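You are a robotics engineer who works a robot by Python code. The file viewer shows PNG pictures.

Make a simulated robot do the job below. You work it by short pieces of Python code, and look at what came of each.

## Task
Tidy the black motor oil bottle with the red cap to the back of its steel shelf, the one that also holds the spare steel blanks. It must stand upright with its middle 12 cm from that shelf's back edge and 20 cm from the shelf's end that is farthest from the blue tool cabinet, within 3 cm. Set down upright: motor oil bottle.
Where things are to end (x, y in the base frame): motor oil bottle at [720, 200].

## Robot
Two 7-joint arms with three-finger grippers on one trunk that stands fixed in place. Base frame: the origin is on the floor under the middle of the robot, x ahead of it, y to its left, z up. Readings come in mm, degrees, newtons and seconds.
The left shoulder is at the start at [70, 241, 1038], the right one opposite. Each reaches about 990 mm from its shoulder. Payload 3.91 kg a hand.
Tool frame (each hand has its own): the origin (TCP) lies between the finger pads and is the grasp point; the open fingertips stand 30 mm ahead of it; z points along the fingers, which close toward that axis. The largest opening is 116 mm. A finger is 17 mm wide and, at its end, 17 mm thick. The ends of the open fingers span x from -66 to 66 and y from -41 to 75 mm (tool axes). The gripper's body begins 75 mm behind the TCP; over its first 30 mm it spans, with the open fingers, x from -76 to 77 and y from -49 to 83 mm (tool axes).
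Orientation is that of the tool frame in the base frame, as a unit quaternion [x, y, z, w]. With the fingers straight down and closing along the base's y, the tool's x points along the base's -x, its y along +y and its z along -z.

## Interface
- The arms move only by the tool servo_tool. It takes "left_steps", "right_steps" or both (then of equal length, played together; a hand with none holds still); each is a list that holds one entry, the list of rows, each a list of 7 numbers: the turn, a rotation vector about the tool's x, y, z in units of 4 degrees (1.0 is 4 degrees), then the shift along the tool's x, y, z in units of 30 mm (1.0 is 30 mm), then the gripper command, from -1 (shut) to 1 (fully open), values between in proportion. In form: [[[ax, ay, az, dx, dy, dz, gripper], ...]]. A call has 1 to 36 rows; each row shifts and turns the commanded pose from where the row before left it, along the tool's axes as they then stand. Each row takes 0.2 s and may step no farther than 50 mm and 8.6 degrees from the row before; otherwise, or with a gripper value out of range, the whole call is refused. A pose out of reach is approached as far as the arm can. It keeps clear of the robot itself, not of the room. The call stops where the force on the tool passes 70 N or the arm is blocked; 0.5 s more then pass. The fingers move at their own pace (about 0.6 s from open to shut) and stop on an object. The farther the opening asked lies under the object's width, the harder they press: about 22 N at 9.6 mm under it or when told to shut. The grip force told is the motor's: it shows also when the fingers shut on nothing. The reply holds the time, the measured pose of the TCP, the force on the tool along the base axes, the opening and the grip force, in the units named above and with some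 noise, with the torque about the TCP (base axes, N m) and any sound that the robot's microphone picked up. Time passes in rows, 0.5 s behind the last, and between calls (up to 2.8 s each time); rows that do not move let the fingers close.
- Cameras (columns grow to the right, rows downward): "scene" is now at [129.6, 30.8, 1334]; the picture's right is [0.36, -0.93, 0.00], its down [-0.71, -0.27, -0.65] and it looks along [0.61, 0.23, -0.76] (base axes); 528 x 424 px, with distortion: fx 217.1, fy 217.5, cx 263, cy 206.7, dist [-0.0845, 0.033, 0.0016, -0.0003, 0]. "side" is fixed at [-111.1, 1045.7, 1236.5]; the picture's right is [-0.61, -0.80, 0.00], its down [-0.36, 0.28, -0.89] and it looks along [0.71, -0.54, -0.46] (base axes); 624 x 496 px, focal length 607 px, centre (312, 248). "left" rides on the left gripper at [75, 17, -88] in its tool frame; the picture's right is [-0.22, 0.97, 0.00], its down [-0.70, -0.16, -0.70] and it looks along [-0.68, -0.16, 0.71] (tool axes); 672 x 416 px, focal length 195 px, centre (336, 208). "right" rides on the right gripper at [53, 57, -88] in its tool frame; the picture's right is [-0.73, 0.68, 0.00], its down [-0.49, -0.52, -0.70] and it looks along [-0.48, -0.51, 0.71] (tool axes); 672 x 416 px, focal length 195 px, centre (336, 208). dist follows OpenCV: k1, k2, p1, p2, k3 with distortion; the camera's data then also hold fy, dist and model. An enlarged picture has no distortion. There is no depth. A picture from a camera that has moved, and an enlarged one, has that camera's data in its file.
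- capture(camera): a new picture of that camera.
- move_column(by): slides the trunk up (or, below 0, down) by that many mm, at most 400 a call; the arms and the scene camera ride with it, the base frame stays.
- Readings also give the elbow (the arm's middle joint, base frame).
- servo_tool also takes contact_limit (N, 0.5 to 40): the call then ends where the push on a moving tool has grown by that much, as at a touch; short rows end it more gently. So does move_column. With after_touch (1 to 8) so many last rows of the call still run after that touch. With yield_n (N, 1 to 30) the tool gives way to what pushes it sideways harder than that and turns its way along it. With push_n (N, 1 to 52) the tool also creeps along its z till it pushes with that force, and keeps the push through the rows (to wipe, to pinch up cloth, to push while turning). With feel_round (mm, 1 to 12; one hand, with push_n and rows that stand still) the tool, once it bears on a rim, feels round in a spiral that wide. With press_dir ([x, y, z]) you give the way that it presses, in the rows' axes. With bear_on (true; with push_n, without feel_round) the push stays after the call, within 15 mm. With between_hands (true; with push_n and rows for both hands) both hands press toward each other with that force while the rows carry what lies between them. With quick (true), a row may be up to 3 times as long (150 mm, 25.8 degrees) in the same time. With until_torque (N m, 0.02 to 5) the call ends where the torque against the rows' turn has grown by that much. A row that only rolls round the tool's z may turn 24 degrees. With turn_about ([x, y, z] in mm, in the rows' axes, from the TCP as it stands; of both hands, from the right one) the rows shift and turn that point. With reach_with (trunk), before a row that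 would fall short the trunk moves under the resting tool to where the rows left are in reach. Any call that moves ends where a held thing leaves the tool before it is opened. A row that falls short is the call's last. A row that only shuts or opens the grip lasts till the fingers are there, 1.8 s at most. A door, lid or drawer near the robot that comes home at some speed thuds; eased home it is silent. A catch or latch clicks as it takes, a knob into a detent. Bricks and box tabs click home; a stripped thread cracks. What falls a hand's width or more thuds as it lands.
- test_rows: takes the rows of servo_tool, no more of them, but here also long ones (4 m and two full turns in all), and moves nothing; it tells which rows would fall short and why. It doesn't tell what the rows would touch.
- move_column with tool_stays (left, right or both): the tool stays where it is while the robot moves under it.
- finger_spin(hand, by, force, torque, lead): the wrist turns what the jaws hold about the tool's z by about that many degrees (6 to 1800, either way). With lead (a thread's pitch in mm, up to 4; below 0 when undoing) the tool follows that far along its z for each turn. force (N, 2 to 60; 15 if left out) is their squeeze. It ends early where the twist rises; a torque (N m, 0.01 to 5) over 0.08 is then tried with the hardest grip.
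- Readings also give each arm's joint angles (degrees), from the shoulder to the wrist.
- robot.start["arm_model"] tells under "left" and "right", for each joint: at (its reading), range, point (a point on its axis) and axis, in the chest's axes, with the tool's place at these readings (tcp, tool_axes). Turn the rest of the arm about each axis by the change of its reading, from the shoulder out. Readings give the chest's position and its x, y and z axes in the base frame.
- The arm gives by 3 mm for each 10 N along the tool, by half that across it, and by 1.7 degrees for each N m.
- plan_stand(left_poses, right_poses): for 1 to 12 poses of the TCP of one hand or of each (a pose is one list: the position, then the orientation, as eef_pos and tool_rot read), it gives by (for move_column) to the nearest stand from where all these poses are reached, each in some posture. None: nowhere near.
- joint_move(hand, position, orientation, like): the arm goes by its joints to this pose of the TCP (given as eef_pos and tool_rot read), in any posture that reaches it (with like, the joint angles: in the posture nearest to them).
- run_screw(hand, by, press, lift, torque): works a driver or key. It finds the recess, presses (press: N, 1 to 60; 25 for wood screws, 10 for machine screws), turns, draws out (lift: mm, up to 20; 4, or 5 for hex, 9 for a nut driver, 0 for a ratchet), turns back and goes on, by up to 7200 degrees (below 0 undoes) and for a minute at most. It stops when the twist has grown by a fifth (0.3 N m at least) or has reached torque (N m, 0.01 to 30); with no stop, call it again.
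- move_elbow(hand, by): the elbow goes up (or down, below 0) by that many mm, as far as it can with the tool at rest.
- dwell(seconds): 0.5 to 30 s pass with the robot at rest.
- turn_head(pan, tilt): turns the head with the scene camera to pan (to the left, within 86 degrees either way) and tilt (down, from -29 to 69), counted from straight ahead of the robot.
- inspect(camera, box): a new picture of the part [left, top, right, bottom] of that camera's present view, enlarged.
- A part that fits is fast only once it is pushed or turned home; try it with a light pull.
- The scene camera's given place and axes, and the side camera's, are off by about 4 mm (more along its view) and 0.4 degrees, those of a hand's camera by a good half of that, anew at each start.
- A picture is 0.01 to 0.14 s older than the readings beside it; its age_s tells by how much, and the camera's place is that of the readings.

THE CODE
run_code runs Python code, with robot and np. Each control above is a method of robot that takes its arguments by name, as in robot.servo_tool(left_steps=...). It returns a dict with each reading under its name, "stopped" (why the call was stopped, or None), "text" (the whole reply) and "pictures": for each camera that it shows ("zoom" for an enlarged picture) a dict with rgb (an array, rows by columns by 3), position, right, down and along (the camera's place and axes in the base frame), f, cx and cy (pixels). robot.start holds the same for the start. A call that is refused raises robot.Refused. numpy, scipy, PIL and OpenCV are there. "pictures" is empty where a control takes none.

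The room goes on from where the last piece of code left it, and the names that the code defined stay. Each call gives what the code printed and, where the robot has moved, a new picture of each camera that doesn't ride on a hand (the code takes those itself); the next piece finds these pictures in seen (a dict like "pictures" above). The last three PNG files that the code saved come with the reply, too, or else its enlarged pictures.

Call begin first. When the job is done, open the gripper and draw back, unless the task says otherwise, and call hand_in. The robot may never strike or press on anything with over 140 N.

Request:
begin()

```text
The code runs in /workdir/runs/start0.
clock: 0.0
left_eef_pos: [541.0, 462.1, 891.1]
left_tool_rot: [0.0, 1.0, 0.0, 0.0]
left_ft_force: [0.8, -0.5, 0.5]
left_moment: [0.02, 0.0, 0.01]
left_opening: 116.3
left_finger_force: 0.0
left_joint angles: [101.5, 78.4, 88.2, 103.6, 52.3, 122.0, 163.5]
left_elbow: [175.0, 595.0, 1055.1]
right_eef_pos: [710.5, -0.9, 890.4]
right_tool_rot: [0.0, 1.0, 0.0, -0.001]
right_ft_force: [0.1, 0.2, -0.5]
right_moment: [-0.02, -0.04, 0.02]
right_opening: 115.9
right_finger_force: 0.2
right_joint angles: [99.6, 11.6, 85.8, 62.3, 62.4, 112.7, -166.3]
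right_elbow: [433.7, -283.8, 1095.4]
trunk travel left (down, up): [-575.0, 265.0]
chest position: [4.2, 3.2, 1037.5]
chest axes: [[1.0, 0.0, -0.0043], [0.0, 1.0, -0.0019], [0.0043, 0.0019, 1.0]]
head pan, tilt: [21.0, 48.9]
at 0 s; pictures: scene, side
```

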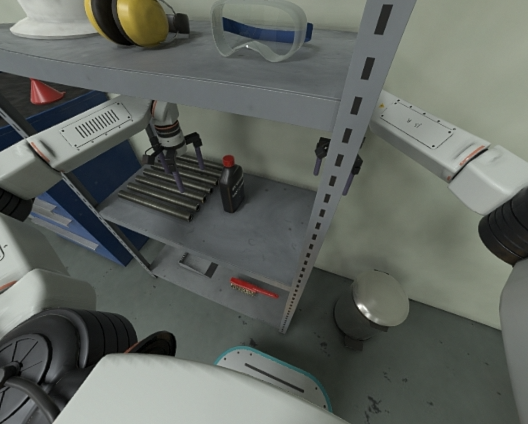

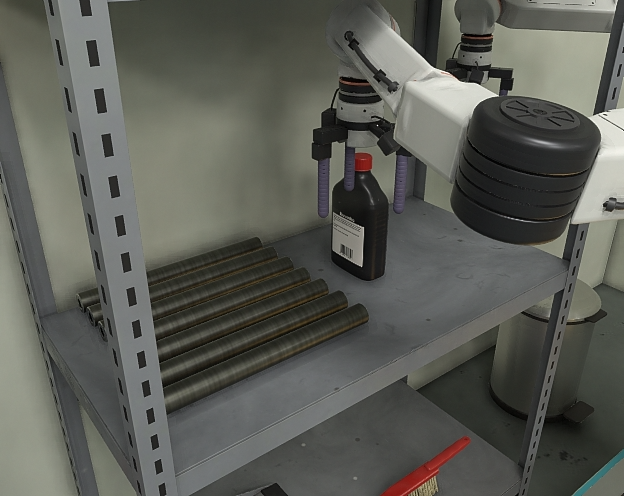

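```python
import numpy as np, json
from PIL import Image
print(robot.start.keys())
for k,v in robot.start.items():
    if k not in('pictures','text'): print(k, v)
for c,p in robot.start['pictures'].items():
    print(c,{k:(v if k!='rgb' else v.shape) for k,v in p.items()})
L=robot.capture(camera='left'); R=robot.capture(camera='right')
for n,r in (('left',L),('right',R)):
    p=r['pictures'][n]
    print({k:(v if k!='rgb' else v.shape) for k,v in p.items()})
    Image.fromarray(p['rgb']).resize((1344,832),Image.LANCZOS).save(n+'.png')
p=robot.start['pictures']['scene']
Image.fromarray(p['rgb']).resize((1584,1272),Image.LANCZOS).save('scene3.png')
```

```text
dict_keys(['stopped', 'text', 'clock', 'left_eef_pos', 'left_tool_rot', 'left_ft_force', 'left_moment', 'left_opening', 'left_finger_force', 'left_joint angles', 'left_elbow', 'right_eef_pos', 'right_tool_rot', 'right_ft_force', 'right_moment', 'right_opening', 'right_finger_force', 'right_joint angles', 'right_elbow', 'trunk travel left (down, up)', 'chest position', 'chest axes', 'head pan, tilt', 'pictures', 'arm_model'])
stopped None
clock 0.0
left_eef_pos [541.0, 462.1, 891.1]
left_tool_rot [0.0, 1.0, 0.0, 0.0]
left_ft_force [0.8, -0.5, 0.5]
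left_moment [0.02, 0.0, 0.01]
left_opening 116.3
left_finger_force 0.0
left_joint angles [101.5, 78.4, 88.2, 103.6, 52.3, 122.0, 163.5]
left_elbow [175.0, 595.0, 1055.1]
right_eef_pos [710.5, -0.9, 890.4]
right_tool_rot [0.0, 1.0, 0.0, -0.001]
right_ft_force [0.1, 0.2, -0.5]
right_moment [-0.02, -0.04, 0.02]
right_opening 115.9
right_finger_force 0.2
right_joint angles [99.6, 11.6, 85.8, 62.3, 62.4, 112.7, -166.3]
right_elbow [433.7, -283.8, 1095.4]
trunk travel left (down, up) [-575.0, 265.0]
chest position [4.2, 3.2, 1037.5]
chest axes [[1.0, 0.0, -0.0043], [0.0, 1.0, -0.0019], [0.0043, 0.0019, 1.0]]
head pan, tilt [21.0, 48.9]
arm_model {'left': {'at': [101.46, 78.37, 88.17, 103.58, 52.29, 121.96, 163.47], 'range': [[-66.0, 170.0], [-23.0, 147.0], [-147.0, 147.0], [2.0, 144.0], [-164.0, 164.0], [-164.0, 164.0], [-172.0, 172.0]], 'point': [[65.5, 163.2, 1.0], [65.5, 239.1, 1.1], [87.4, 347.8, 5.8], [170.0, 595.0, 22.4], [294.8, 571.3, 44.0], [531.3, 458.3, 84.3], [531.7, 458.5, 29.3]], 'axis': [[0.0, -1.0, -0.0019], [-0.203, -0.0018, 0.9792], [-0.1974, -0.9794, -0.0427], [0.1722, 0.0083, -0.985], [-0.8918, 0.4261, -0.1523], [-0.2506, 0.8285, 0.5009], [-0.0077, -0.0032, 1.0]], 'slides': [False, False, False, False, False, False, False], 'tcp': [533.0, 459.0, -140.6], 'tool_axes': [[-1.0, -0.0003, -0.0077], [-0.0004, 1.0, 0.0032], [0.0077, 0.0032, -1.0]]}, 'right': {'at': [99.6, 11.58, 85.83, 62.32, 62.38, 112.67, -166.28], 'range': [[-66.0, 170.0], [-23.0, 147.0], [-147.0, 147.0], [2.0, 144.0], [-164.0, 164.0], [-164.0, 164.0], [-172.0, 172.0]], 'point': [[65.5, -167.0, 0.4], [65.5, -242.9, 0.2], [172.7, -265.2, 18.8], [429.6, -285.6, 60.9], [533.3, -209.8, 72.1], [701.4, -5.2, 84.3], [701.8, -5.0, 29.3]], 'axis': [[0.0, -1.0, -0.0019], [0.1711, 0.0018, -0.9853], [0.9652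, -0.2011, 0.1672], [-0.1562, 0.0694, 0.9853], [0.634, 0.7719, 0.0462], [-0.2012, 0.8431, -0.4987], [0.0074, 0.0035, -1.0]], 'slides': [False, False, False, False, False, False, False], 'tcp': [703.1, -4.4, -140.7], 'tool_axes': [[-1.0, 0.0005, -0.0074], [0.0005, 1.0, 0.0035], [0.0074, 0.0035, -1.0]]}}
scene {'position': array([ 129.6,   30.8, 1334. ]), 'right': array([ 3.586e-01, -9.335e-01,  2.000e-04]), 'down': array([-0.7058, -0.2713, -0.6544]), 'along': array([ 0.6109,  0.2346, -0.7562]), 'f': 217.1, 'cx': 263.0, 'cy': 206.7, 'fy': 217.5, 'dist': array([-0.0845,  0.033 ,  0.0016, -0.0003,  0.    ]), 'model': 'radial', 'age_s': 0.117, 'rgb': (424, 528, 3)}
right {'position': array([658.1,  55.9, 976.4]), 'right': array([7.317e-01, 6.817e-01, 3.000e-04]), 'down': array([ 0.4876, -0.5238,  0.6985]), 'along': array([ 0.4763, -0.5109, -0.7156]), 'f': 194.9, 'cx': 336.0, 'cy': 208.0, 'age_s': 0.127, 'rgb': (416, 672, 3)}
left {'position': array([465.5, 478.1, 978.1]), 'right': array([ 2.229e-01,  9.748e-01, -1.000e-04]), 'down': array([ 0.697 , -0.1593,  0.6991]), 'along': array([ 0.6814, -0.156 , -0.715 ]), 'f': 194.9, 'cx': 336.0, 'cy': 208.0, 'age_s': 0.123, 'rgb': (416, 672, 3)}
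side {'position': array([-111.1, 1045.7, 1236.5]), 'right': array([-0.6061, -0.7954,  0.    ]), 'down': array([-0.365 ,  0.2782, -0.8885]), 'along': array([ 0.7067, -0.5385, -0.4589]), 'f': 606.7, 'cx': 312.0, 'cy': 248.0, 'age_s': 0.108, 'rgb': (496, 624, 3)}
{'position': array([465.5, 478.1, 978.1]), 'right': array([ 2.229e-01,  9.748e-01, -1.000e-04]), 'down': array([ 0.697 , -0.1593,  0.6991]), 'along': array([ 0.6814, -0.156 , -0.715 ]), 'f': 194.9, 'cx': 336.0, 'cy': 208.0, 'age_s': 0.123, 'rgb': (416, 672, 3)}
{'position': array([658.1,  55.9, 976.4]), 'right': array([7.317e-01, 6.817e-01, 3.000e-04]), 'down': array([ 0.4876, -0.5238,  0.6985]), 'along': array([ 0.4763, -0.5109, -0.7156]), 'f': 194.9, 'cx': 336.0, 'cy': 208.0, 'age_s': 0.127, 'rgb': (416, 672, 3)}
at 0 s; pictures: left.png, right.png, scene3.png
```

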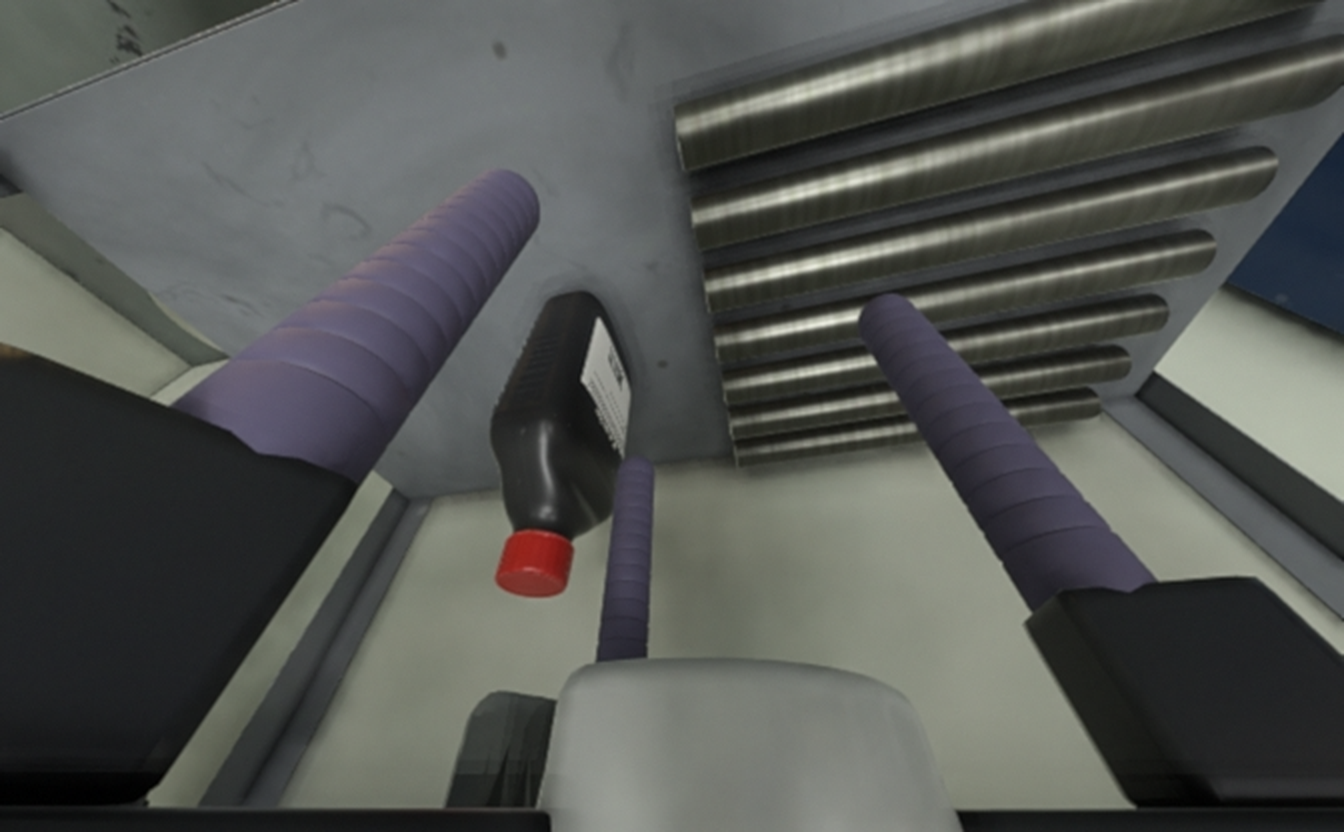

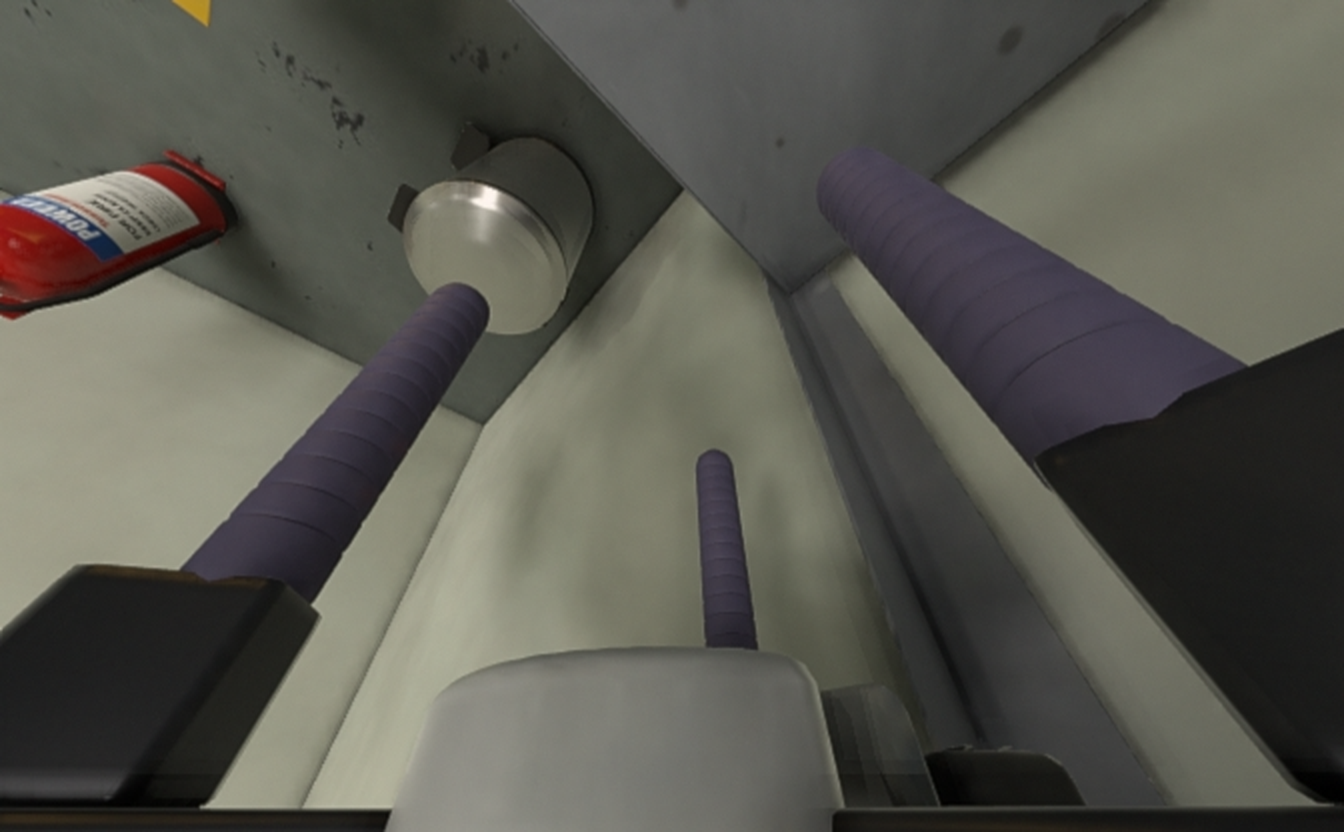

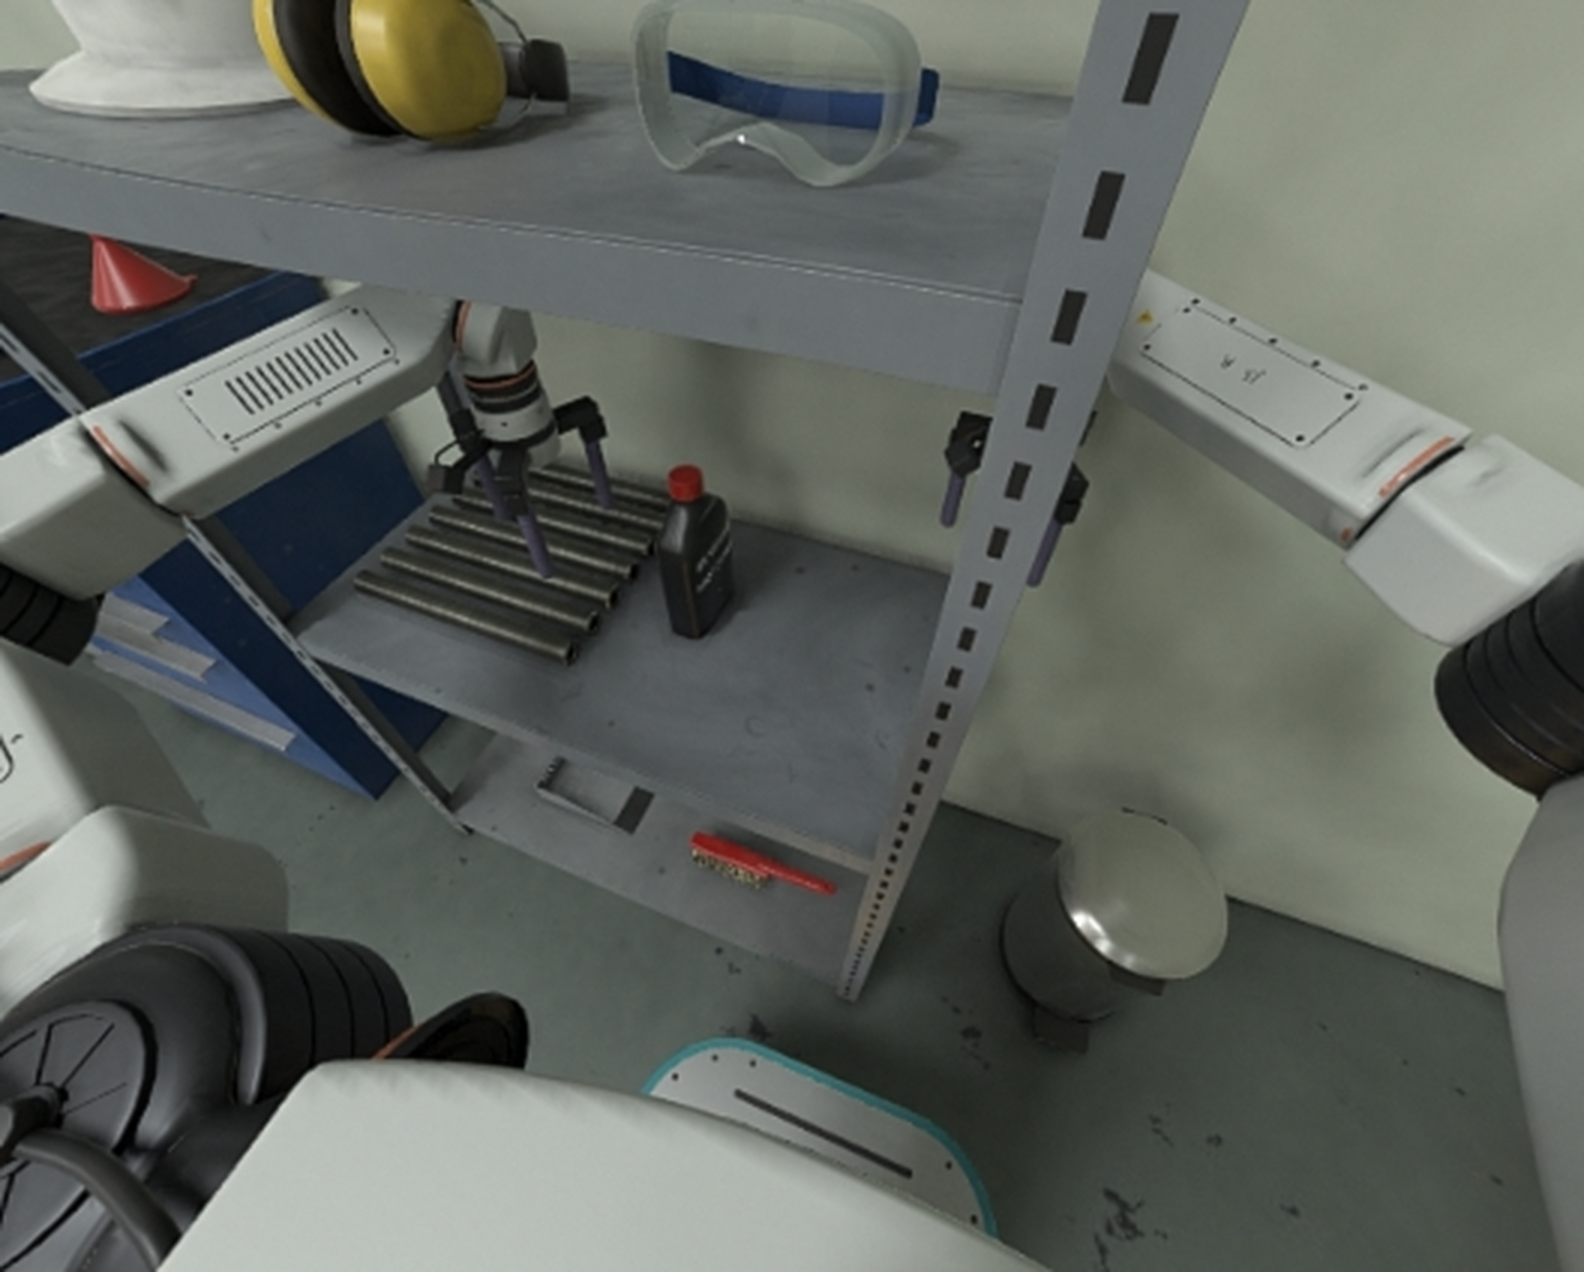

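```python
import cv2
from scipy.spatial.transform import Rotation as Rot
def ray(p,u,v):
    fx=p['f']; fy=p.get('fy',fx)
    if p.get('dist') is not None:
        K=np.array([[fx,0,p['cx']],[0,fy,p['cy']],[0,0,1]])
        x,y=cv2.undistortPointsIter(np.array([[[u,v]]],float),K,np.array(p['dist']),None,None,(3,100,1e-9))[0,0]
    else:
        x=(u-p['cx'])/fx; y=(v-p['cy'])/fy
    d=np.array(p['right'])*x+np.array(p['down'])*y+np.array(p['along'])
    return np.array(p['position'],float), d/np.linalg.norm(d)
def proj(p,X):
    d=np.array(X,float)-p['position']
    x=d@p['right']/(d@p['along']); y=d@p['down']/(d@p['along'])
    if p.get('dist') is not None:
        k1,k2,p1,p2,k3=p['dist']; r2=x*x+y*y; s=1+k1*r2+k2*r2**2+k3*r2**3
        x,y=x*s+2*p1*x*y+p2*(r2+2*x*x), y*s+p1*(r2+2*y*y)+2*p2*x*y
    return np.array([p['cx']+p['f']*x,p['cy']+p.get('fy',p['f'])*y])
def tri(*rs):
    A=np.zeros((3,3));b=np.zeros(3)
    for o,d in rs:
        M=np.eye(3)-np.outer(d,d);A+=M;b+=M@o
    X=np.linalg.solve(A,b)
    return X.round(1),[round(float(np.linalg.norm((np.eye(3)-np.outer(d,d))@(X-o))),1) for o,d in rs]
def onz(r,z):
    o,d=r; return (o+d*(z-o[2])/d[2]).round(1)
S0=robot.start['pictures']
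sc,sd,lf,rt=S0['scene'],S0['side'],S0['left'],S0['right']
print('cap top',tri(ray(sc,686/3,474/3),ray(sd,363,156),ray(lf,532/2,580/2)))
z1=robot.inspect(camera='side',box=[290,130,440,300])['pictures']['zoom']
z2=robot.inspect(camera='scene',box=[195,140,275,225])['pictures']['zoom']
z3=robot.inspect(camera='left',box=[220,130,350,310])['pictures']['zoom']
for z in (z1,z2,z3): print({k:(v if k!='rgb' else v.shape) for k,v in z.items()})
```

```text
cap top (array([650.3, 355.9, 890. ]), [0.7, 2.7, 3.2])
{'position': array([-111.1, 1045.7, 1236.5]), 'right': array([-0.6061, -0.7954,  0.    ]), 'down': array([-0.365 ,  0.2782, -0.8885]), 'along': array([ 0.7067, -0.5385, -0.4589]), 'f': 1770.0, 'cx': 157.4, 'cy': 344.3, 'age_s': 0.108, 'rgb': (496, 624, 3)}
{'position': array([ 129.6,   30.8, 1334. ]), 'right': array([ 3.586e-01, -9.335e-01,  2.000e-04]), 'down': array([-0.7058, -0.2713, -0.6544]), 'along': array([ 0.6109,  0.2346, -0.7562]), 'f': 1070.7, 'cx': 404.5, 'cy': 334.0, 'age_s': 0.117, 'rgb': (425, 528, 3)}
{'position': array([465.5, 478.1, 978.1]), 'right': array([ 2.229e-01,  9.748e-01, -1.000e-04]), 'down': array([ 0.697 , -0.1593,  0.6991]), 'along': array([ 0.6814, -0.156 , -0.715 ]), 'f': 450.5, 'cx': 453.9, 'cy': 180.3, 'age_s': 0.123, 'rgb': (416, 672, 3)}
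at 0 s; pictures: 004_zoom.png, 005_zoom.png, 006_zoom.png
```

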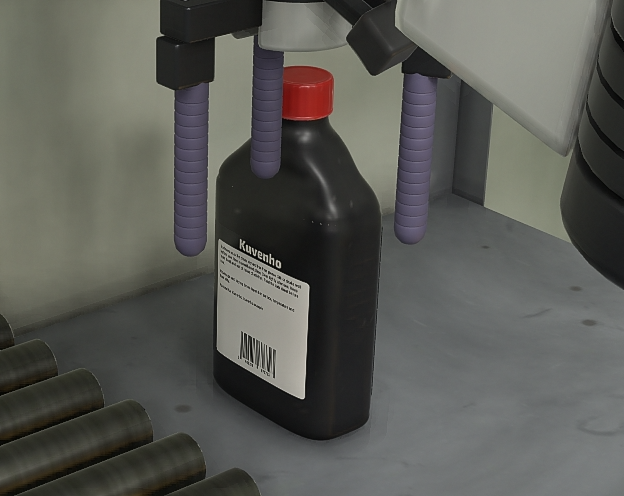

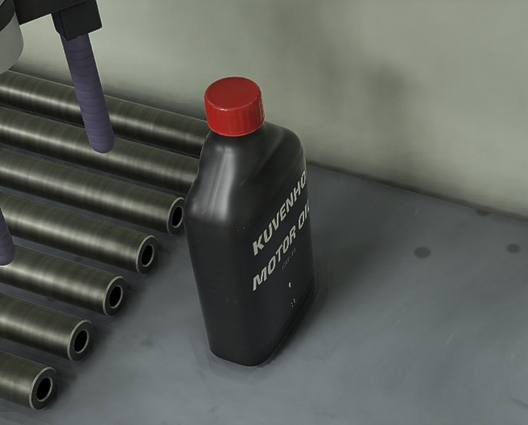

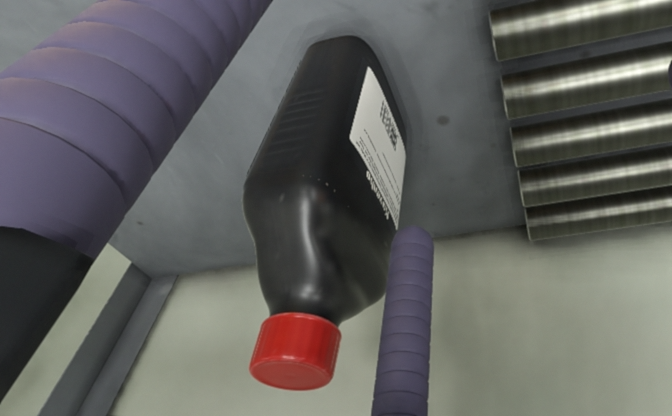

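```python
print('cap top',tri(ray(z1,307,74),ray(z2,233,93),ray(z3,291,374)))
print('spot',tri(ray(z1,183,408),ray(z3,443,120)))
print('spot2',tri(ray(sd,428,320),ray(lf,499/2,49/2)))
print('spot3',tri(ray(z1,575,288),ray(z2,423,252)), tri(ray(z1,590,322),ray(z2,423,252)))
for z in (670,680,690):
    print(z)
    print(' base z1',[onz(ray(z1,*q),z) for q in [(214,376),(230,395),(305,436),(325,440),(345,435),(368,420)]])
    print(' base z2',[onz(ray(z2,*q),z) for q in [(211,352),(225,361),(250,366),(268,360),(315,300)]])
    print(' base z3',[onz(ray(z3,*q),z) for q in [(310,45),(350,36),(368,45)]])
    print(' side shelf',[onz(ray(sd,*q),z) for q in [(170,474),(568,262),(413,197),(42,317),(270,243)]])
    print(' scene shelf',[onz(ray(sc,q[0]/3,q[1]/3),z) for q in [(305,640),(870,850),(945,575),(740,520)]])
    print(' right',[onz(ray(rt,q[0]/2,q[1]/2),z) for q in [(512,0),(683,188),(790,293),(935,178),(1160,0)]])
Image.fromarray(sd['rgb']).resize((1560,1240),Image.LANCZOS).save('side25.png')
```

```text
cap top (array([649.4, 356.1, 891.4]), [2.6, 1.6, 3.7])
spot (array([690.3, 415.8, 663.7]), [1.8, 1.8])
spot2 (array([447.8, 375.9, 660.7]), [1.0, 1.0])
spot3 (array([591. , 201.3, 774.3]), [51.6, 51.6]) (array([584.2, 201.8, 764. ]), [63.6, 63.6])
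670
 base z1 [array([701.1, 378.8, 670. ]), array([674.2, 387. , 670. ]), array([603.9, 383.3, 670. ]), array([592.4, 376.6, 670. ]), array([589.4, 362.3, 670. ]), array([594.6, 337.4, 670. ])]
 base z2 [array([591.9, 375.9, 670. ]), array([587.6, 361. , 670. ]), array([590.1, 339.9, 670. ]), array([600.9, 329.2, 670. ]), array([674.3, 320.8, 670. ])]
 base z3 [array([599. , 338.4, 670. ]), array([599. , 369.9, 670. ]), array([608.6, 380.2, 670. ])]
 side shelf [array([400. , 867.3, 670. ]), array([411.8,  20.4, 670. ]), array([827.4,  22. , 670. ]), array([834.8, 891. , 670. ]), array([831.9, 436.4, 670. ])]
 scene shelf [array([396.6, 840.9, 670. ]), array([401.4,  44.7, 670. ]), array([827.1,  57.5, 670. ]), array([831. , 382.1, 670. ])]
 right [array([585.9,   7.3, 670. ]), array([715.8,   5.4, 670. ]), array([836.2,  10.3, 670. ]), array([838.5, 128. , 670. ]), array([841., 245., 670.])]
680
 base z1 [array([686.8, 390.6, 680. ]), array([660.3, 398.7, 680. ]), array([591.2, 395. , 680. ]), array([580. , 388.4, 680. ]), array([577. , 374.3, 680. ]), array([582.1, 349.9, 680. ])]
 base z2 [array([585. , 370.7, 680. ]), array([580.7, 356. , 680. ]), array([583.2, 335.3, 680. ]), array([593.8, 324.7, 680. ]), array([666.1, 316.5, 680. ])]
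 base z3 [array([594.7, 342.9, 680. ]), array([594.6, 373.4, 680. ]), array([603.9, 383.3, 680. ])]
 side shelf [array([391. , 870.5, 680. ]), array([402.6,  38.5, 680. ]), array([810.8,  40.1, 680. ]), array([818.1, 893.8, 680. ]), array([815.2, 447.1, 680. ])]
 scene shelf [array([392.6, 828.7, 680. ]), array([397.3,  44.5, 680. ]), array([816.6,  57.1, 680. ]), array([820.5, 376.8, 680. ])]
 right [array([588.2,   8.9, 680. ]), array([713.9,   7. , 680. ]), array([830.4,  11.8, 680. ]), array([832.6, 125.7, 680. ]), array([835. , 238.8, 680. ])]
690
 base z1 [array([672.5, 402.4, 690. ]), array([646.4, 410.3, 690. ]), array([578.6, 406.7, 690. ]), array([567.6, 400.2, 690. ]), array([564.7, 386.4, 690. ]), array([569.7, 362.4, 690. ])]
 base z2 [array([578. , 365.5, 690. ]), array([573.8, 351. , 690. ]), array([576.3, 330.6, 690. ]), array([586.7, 320.2, 690. ]), array([657.9, 312.1, 690. ])]
 base z3 [array([590.4, 347.4, 690. ]), array([590.3, 376.9, 690. ]), array([599.3, 386.5, 690. ])]
 side shelf [array([381.9, 873.6, 690. ]), array([393.4,  56.6, 690. ]), array([794.2,  58.1, 690. ]), array([801.4, 896.5, 690. ]), array([798.6, 457.9, 690. ])]
 scene shelf [array([388.6, 816.5, 690. ]), array([393.2,  44.3, 690. ]), array([806. ,  56.7, 690. ]), array([809.9, 371.5, 690. ])]
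 right [array([590.6,  10.5, 690. ]), array([712. ,   8.7, 690. ]), array([824.6,  13.3, 690. ]), array([826.7, 123.3, 690. ]), array([829.1, 232.7, 690. ])]
at 0 s; pictures: side25.png
```

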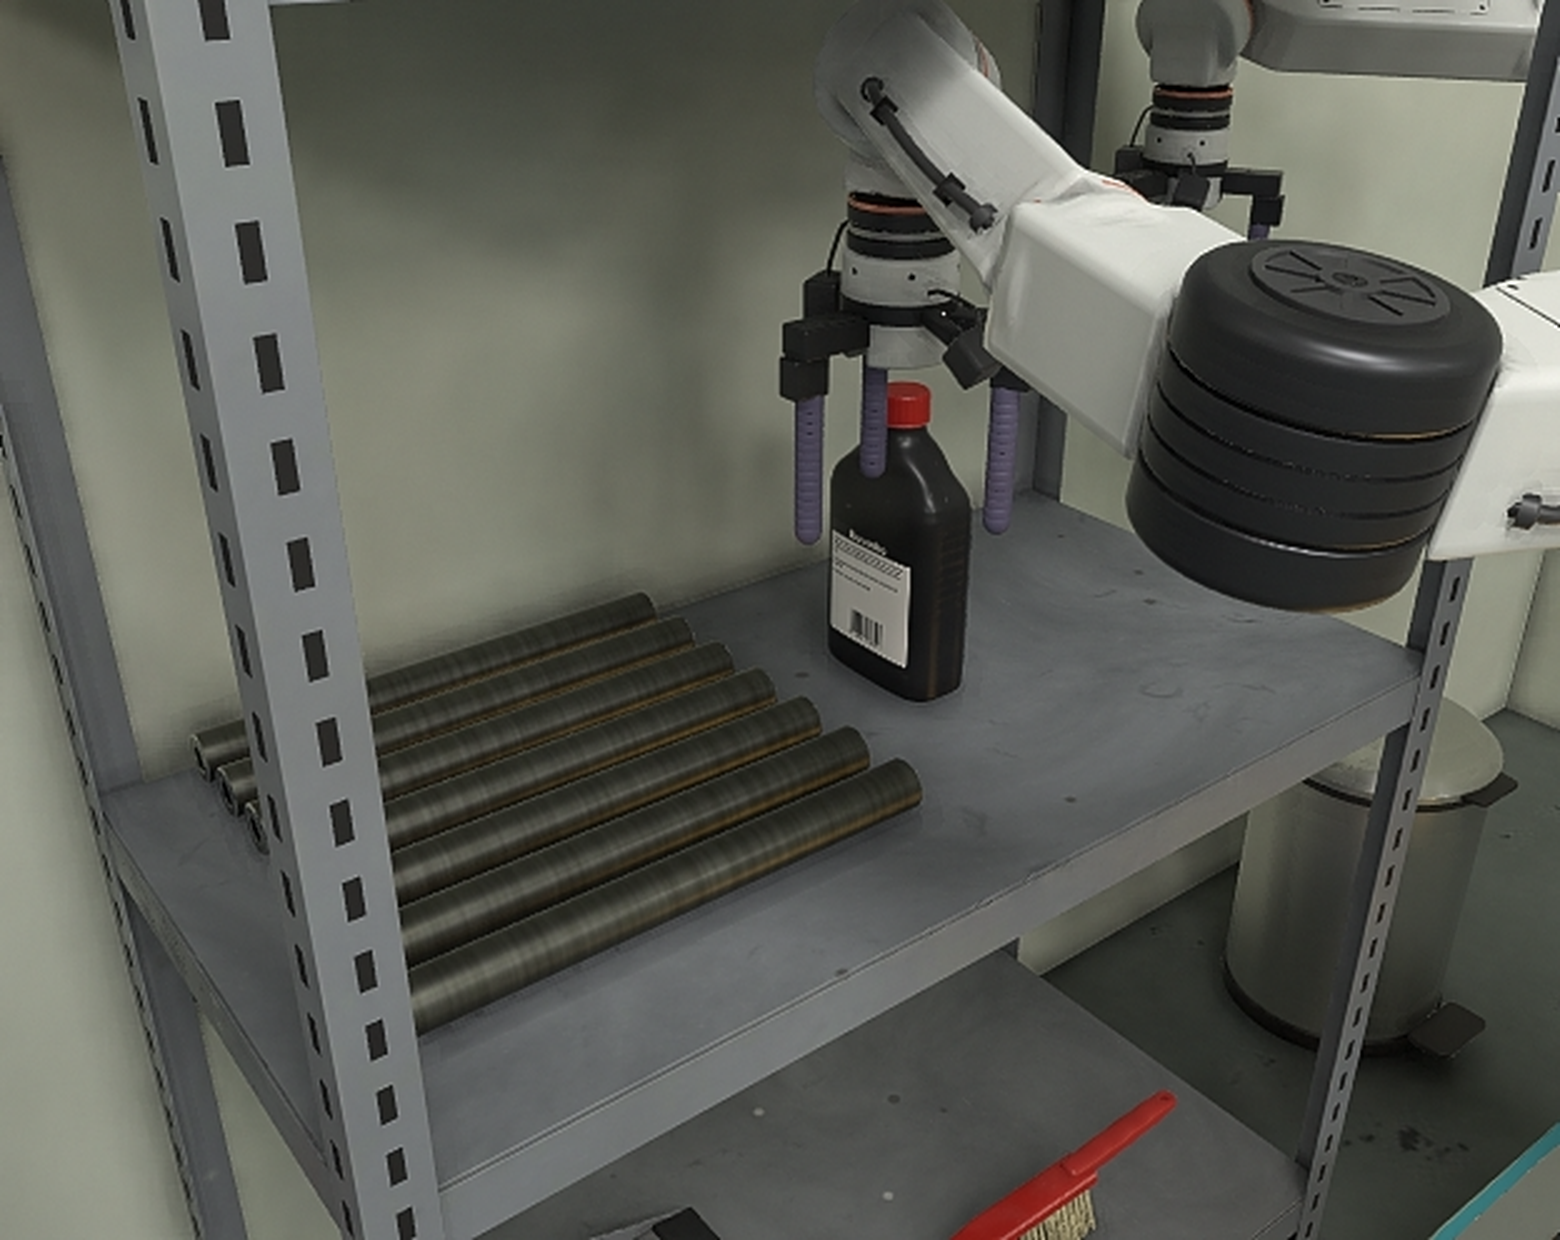

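```python
def onx(r,x):
    o,d=r; return (o+d*(x-o[0])/d[0]).round(1)
for q in [(1020,300),(1000,392),(500,218),(500,300),(20,152),(20,218)]:
    print(q,onx(ray(sc,q[0]/3,q[1]/3),400))
print('side upper shelf',onx(ray(sd,275/2.5,5/2.5),400),onx(ray(sd,275/2.5,5/2.5),840))
print(' base z1',[onz(ray(z1,*q),662) for q in [(214,376),(230,395),(305,436),(325,440),(345,435),(368,420)]])
print(' base z2',[onz(ray(z2,*q),662) for q in [(211,352),(225,361),(250,366),(268,360),(315,300)]])
print(' base z3',[onz(ray(z3,*q),662) for q in [(310,45),(350,36),(368,45)]])
# cap size
for z,w in ((z1,52),(z2,58),(z3,86)):
    d=(np.array([650,356,885])-z['position'])@z['along']; print('capdia',w*d/z['f'])
def ony(r,y):
    o,d=r; return (o+d*(y-o[1])/d[1]).round(1)
def nearaxis(r,c=(650,356)):
    o,d=r; t=((np.array(c)-o[:2])@d[:2])/(d[:2]@d[:2]); X=o+t*d; return X.round(1), round(float(np.linalg.norm(X[:2]-c)),1)
for q in [(333,76),(332,111),(329,120),(337,135),(355,165),(381,205),(382,230),(250,140),(220,168),(216,200)]:
    print(q,nearaxis(ray(z1,*q)), ony(ray(z1,*q),356))
state={'last':robot.start}
def pose(h,r=None):
    r=r or state['last']; return np.array(r[h+'_eef_pos']),Rot.from_quat(r[h+'_tool_rot'])
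def rows_to(h,P,Rt=None,g=1.0,step=15.,astep=4.,start=None,n=None):
    p,R=start or pose(h)
    Rt=R if Rt is None else Rt
    rv=(R.inv()*Rt).as_rotvec(); D=np.array(P,float)-p
    n=n or max(1,int(np.ceil(max(np.linalg.norm(D)/step,np.degrees(np.linalg.norm(rv))/astep))))
    rows=[]
    for i in range(n):
        Ri=R*Rot.from_rotvec(rv*i/n)
        rows.append([*(np.degrees(rv)/n/4),*(Ri.inv().apply(D/n)/30),g])
    return [[float(x) for x in r] for r in rows]
DOWN=Rot.from_quat([0,1,0,0])
r1=rows_to('left',[650,356,891],DOWN); r2=rows_to('left',[720,200,905],DOWN,start=(np.array([650,356,891.]),DOWN))
print(robot.test_rows(left_steps=[r1+r2])['text'])
print(robot.test_rows(right_steps=[rows_to('right',[680,-140,890],DOWN)])['text'])
```

```text
(1020, 300) [ 400.    38.3 1229.5]
(1000, 392) [ 400.    37.1 1190. ]
(500, 218) [ 400.   283.7 1233.4]
(500, 300) [ 400.   299.8 1191.8]
(20, 152) [ 400.   641.5 1230.7]
(20, 218) [ 400.   704.8 1189.7]
side upper shelf [ 400.   858.7 1188.8] [ 840.   697.8 1147.7]
 base z1 [array([712.6, 369.4, 662. ]), array([685.2, 377.7, 662. ]), array([613.9, 373.9, 662. ]), array([602.4, 367.1, 662. ]), array([599.3, 352.6, 662. ]), array([604.5, 327.4, 662. ])]
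 base z2 [array([597.5, 380. , 662. ]), array([593.1, 365. , 662. ]), array([595.7, 343.7, 662. ]), array([606.6, 332.8, 662. ]), array([680.9, 324.3, 662. ])]
 base z3 [array([602.5, 334.7, 662. ]), array([602.4, 367.1, 662. ]), array([612.3, 377.6, 662. ])]
capdia 31.45195527683616
capdia 39.74671583076491
capdia 40.34314406215317
(333, 76) (array([637.3, 342.5, 890.8]), 18.6) [622.8 356.  897.5]
(332, 111) (array([637. , 342.2, 868.6]), 19.0) [622.3 356.  875.9]
(329, 120) (array([638.1, 343.3, 862.8]), 17.4) [624.5 356.  869.5]
(337, 135) (array([634.4, 339.5, 853.3]), 22.7) [616.9 356.  862.3]
(355, 165) (array([625.9, 331.1, 834.3]), 34.7) [600.2 356.  848.3]
(381, 205) (array([613.1, 319.2, 808.9]), 52.1) [576.5 356.  830.6]
(382, 230) (array([612. , 318.2, 792.1]), 53.6) [574.4 356.  815.2]
(250, 140) (array([669.7, 379.1, 848.5]), 30.4) [696.8 356.  835.1]
(220, 168) (array([680.8, 393.4, 830. ]), 48.5) [726.3 356.  806.7]
(216, 200) (array([682.1, 395.2, 808.6]), 50.7) [729.9 356.  782.8]
every row is in reach
every row is in reach
at 0 s; pictures: scene, side
```

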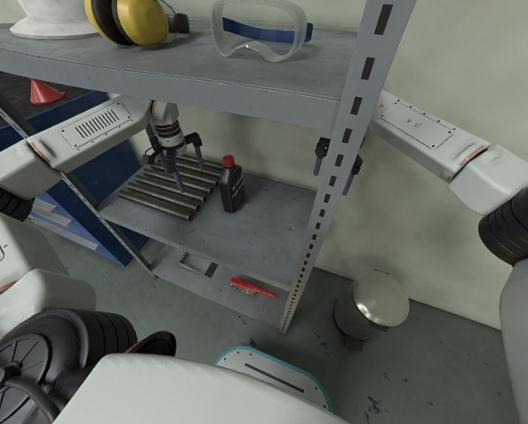

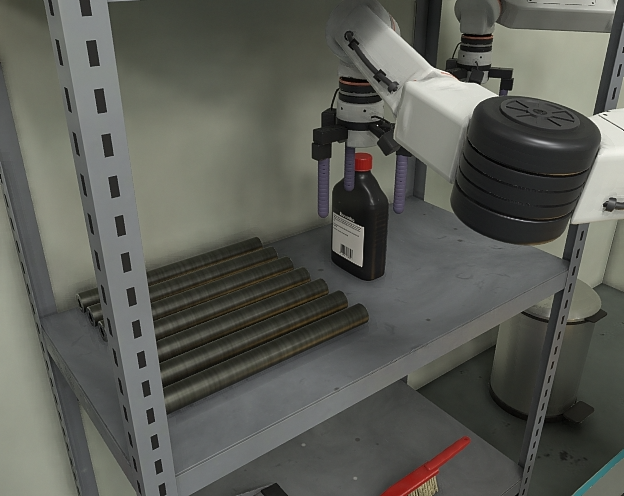

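```python
def show(r,hs=('left',)):
    state['last']=r
    print('t',r['clock'],'stopped',r['stopped'],'chest',r.get('chest position'))
    for h in hs:
        print(h,r[h+'_eef_pos'],r[h+'_tool_rot'],'F',r[h+'_ft_force'],'M',r[h+'_moment'],'open',r[h+'_opening'],r[h+'_finger_force'],'elbow',r[h+'_elbow'],r[h+'_joint angles'])
    if 'sound' in r['text'].lower() or 'heard' in r['text'].lower(): print(r['text'])
r=robot.servo_tool(right_steps=[rows_to('right',[680,-110,885],DOWN,step=12)]); show(r,('left','right'))
print(r['text'])
r=robot.servo_tool(left_steps=[rows_to('left',[650,450,888],DOWN,step=8)],contact_limit=10); show(r)
l1=robot.capture(camera='left')['pictures']['left']
Image.fromarray(l1['rgb']).resize((1344,832),Image.LANCZOS).save('left.png')
```

```text
t 3.0 stopped None chest [4.7, 1.2, 1038.0]
left [540.6, 462.0, 891.4] [0.0, 1.0, -0.001, 0.0] F [-0.5, -0.2, 0.5] M [0.01, 0.02, 0.0] open 116.3 0.1 elbow [175.9, 597.0, 1058.3] [101.5, 78.4, 88.1, 103.5, 52.4, 122.0, 163.3]
right [679.3, -111.1, 886.4] [0.0, 1.0, -0.001, -0.001] F [0.6, -0.5, -0.8] M [-0.03, -0.02, 0.04] open 115.9 0.0 elbow [404.5, -392.6, 1099.1] [101.0, 29.4, 84.3, 80.3, 63.1, 111.3, -165.6]
clock: 3.0
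left_eef_pos: [540.6, 462.0, 891.4]
left_tool_rot: [0.0, 1.0, -0.001, 0.0]
left_ft_force: [-0.5, -0.2, 0.5]
left_moment: [0.01, 0.02, 0.0]
left_opening: 116.3
left_finger_force: 0.1
left_joint angles: [101.5, 78.4, 88.1, 103.5, 52.4, 122.0, 163.3]
left_elbow: [175.9, 597.0, 1058.3]
right_eef_pos: [679.3, -111.1, 886.4]
right_tool_rot: [0.0, 1.0, -0.001, -0.001]
right_ft_force: [0.6, -0.5, -0.8]
right_moment: [-0.03, -0.02, 0.04]
right_opening: 115.9
right_finger_force: 0.0
right_joint angles: [101.0, 29.4, 84.3, 80.3, 63.1, 111.3, -165.6]
right_elbow: [404.5, -392.6, 1099.1]
right joints allow a turn about the tool's z of: [360.0, -10.0]
trunk travel left (down, up): [-575.0, 265.0]
chest position: [4.7, 1.2, 1038.0]
chest axes: [[1.0, 0.0, -0.0041], [0.0, 1.0, -0.0012], [0.0041, 0.0012, 1.0]]
head pan, tilt: [21.0, 48.9]
t 8.6 stopped None chest [5.2, 1.1, 1038.0]
left [648.2, 447.4, 888.9] [0.0, 1.0, -0.001, 0.0] F [0.0, 0.0, 0.3] M [-0.05, 0.01, -0.01] open 116.3 0.0 elbow [271.7, 552.1, 1068.7] [100.3, 61.9, 86.7, 82.3, 53.9, 118.5, 160.4]
at 9 s; pictures: scene, side, left.png
```

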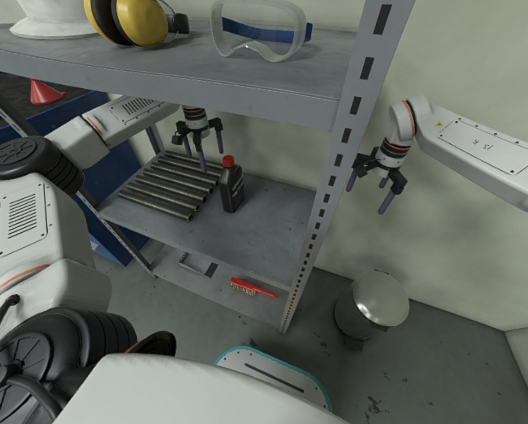

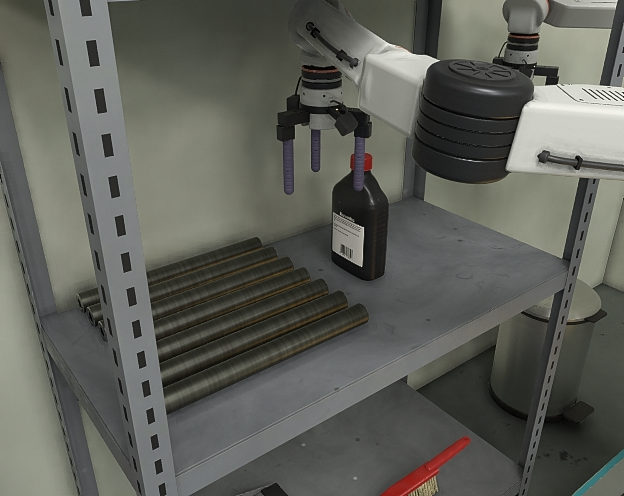

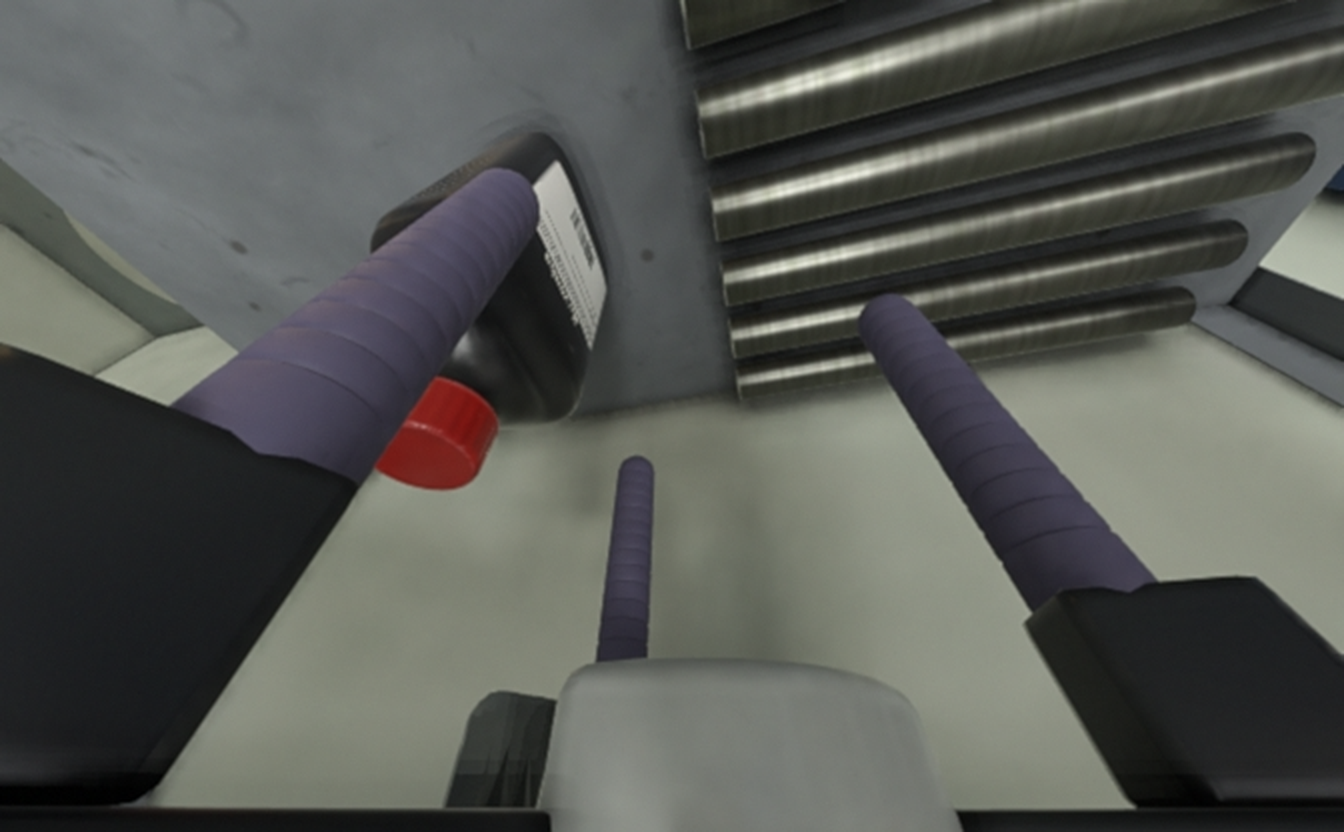

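```python
sd1=seen['side']
print('cap',tri(ray(l1,428/2,458/2),ray(z3,291,374),ray(z1,307,74),ray(z2,233,93)))
r=robot.servo_tool(left_steps=[rows_to('left',[650,358,889],DOWN,step=8)],contact_limit=5); show(r)
l2=robot.capture(camera='left')['pictures']['left']
Image.fromarray(l2['rgb']).resize((1344,832),Image.LANCZOS).save('left.png')
z4=robot.inspect(camera='side',box=[270,0,520,200])['pictures']['zoom']
Image.fromarray(z4['rgb']).resize((1248,992),Image.LANCZOS).save('z4.png')
```

```text
cap (array([652.8, 356.5, 890.3]), [5.0, 1.8, 5.2, 2.7])
t 12.7 stopped None chest [4.1, -0.0, 1037.6]
left [650.8, 360.6, 889.1] [0.0, 1.0, -0.001, 0.0] F [-0.4, 0.3, 0.1] M [-0.01, 0.0, -0.01] open 116.3 0.1 elbow [298.1, 532.7, 1072.5] [99.0, 56.5, 88.4, 87.5, 54.8, 118.2, 171.3]
at 13 s; pictures: scene, side, left.png, z4.png
```

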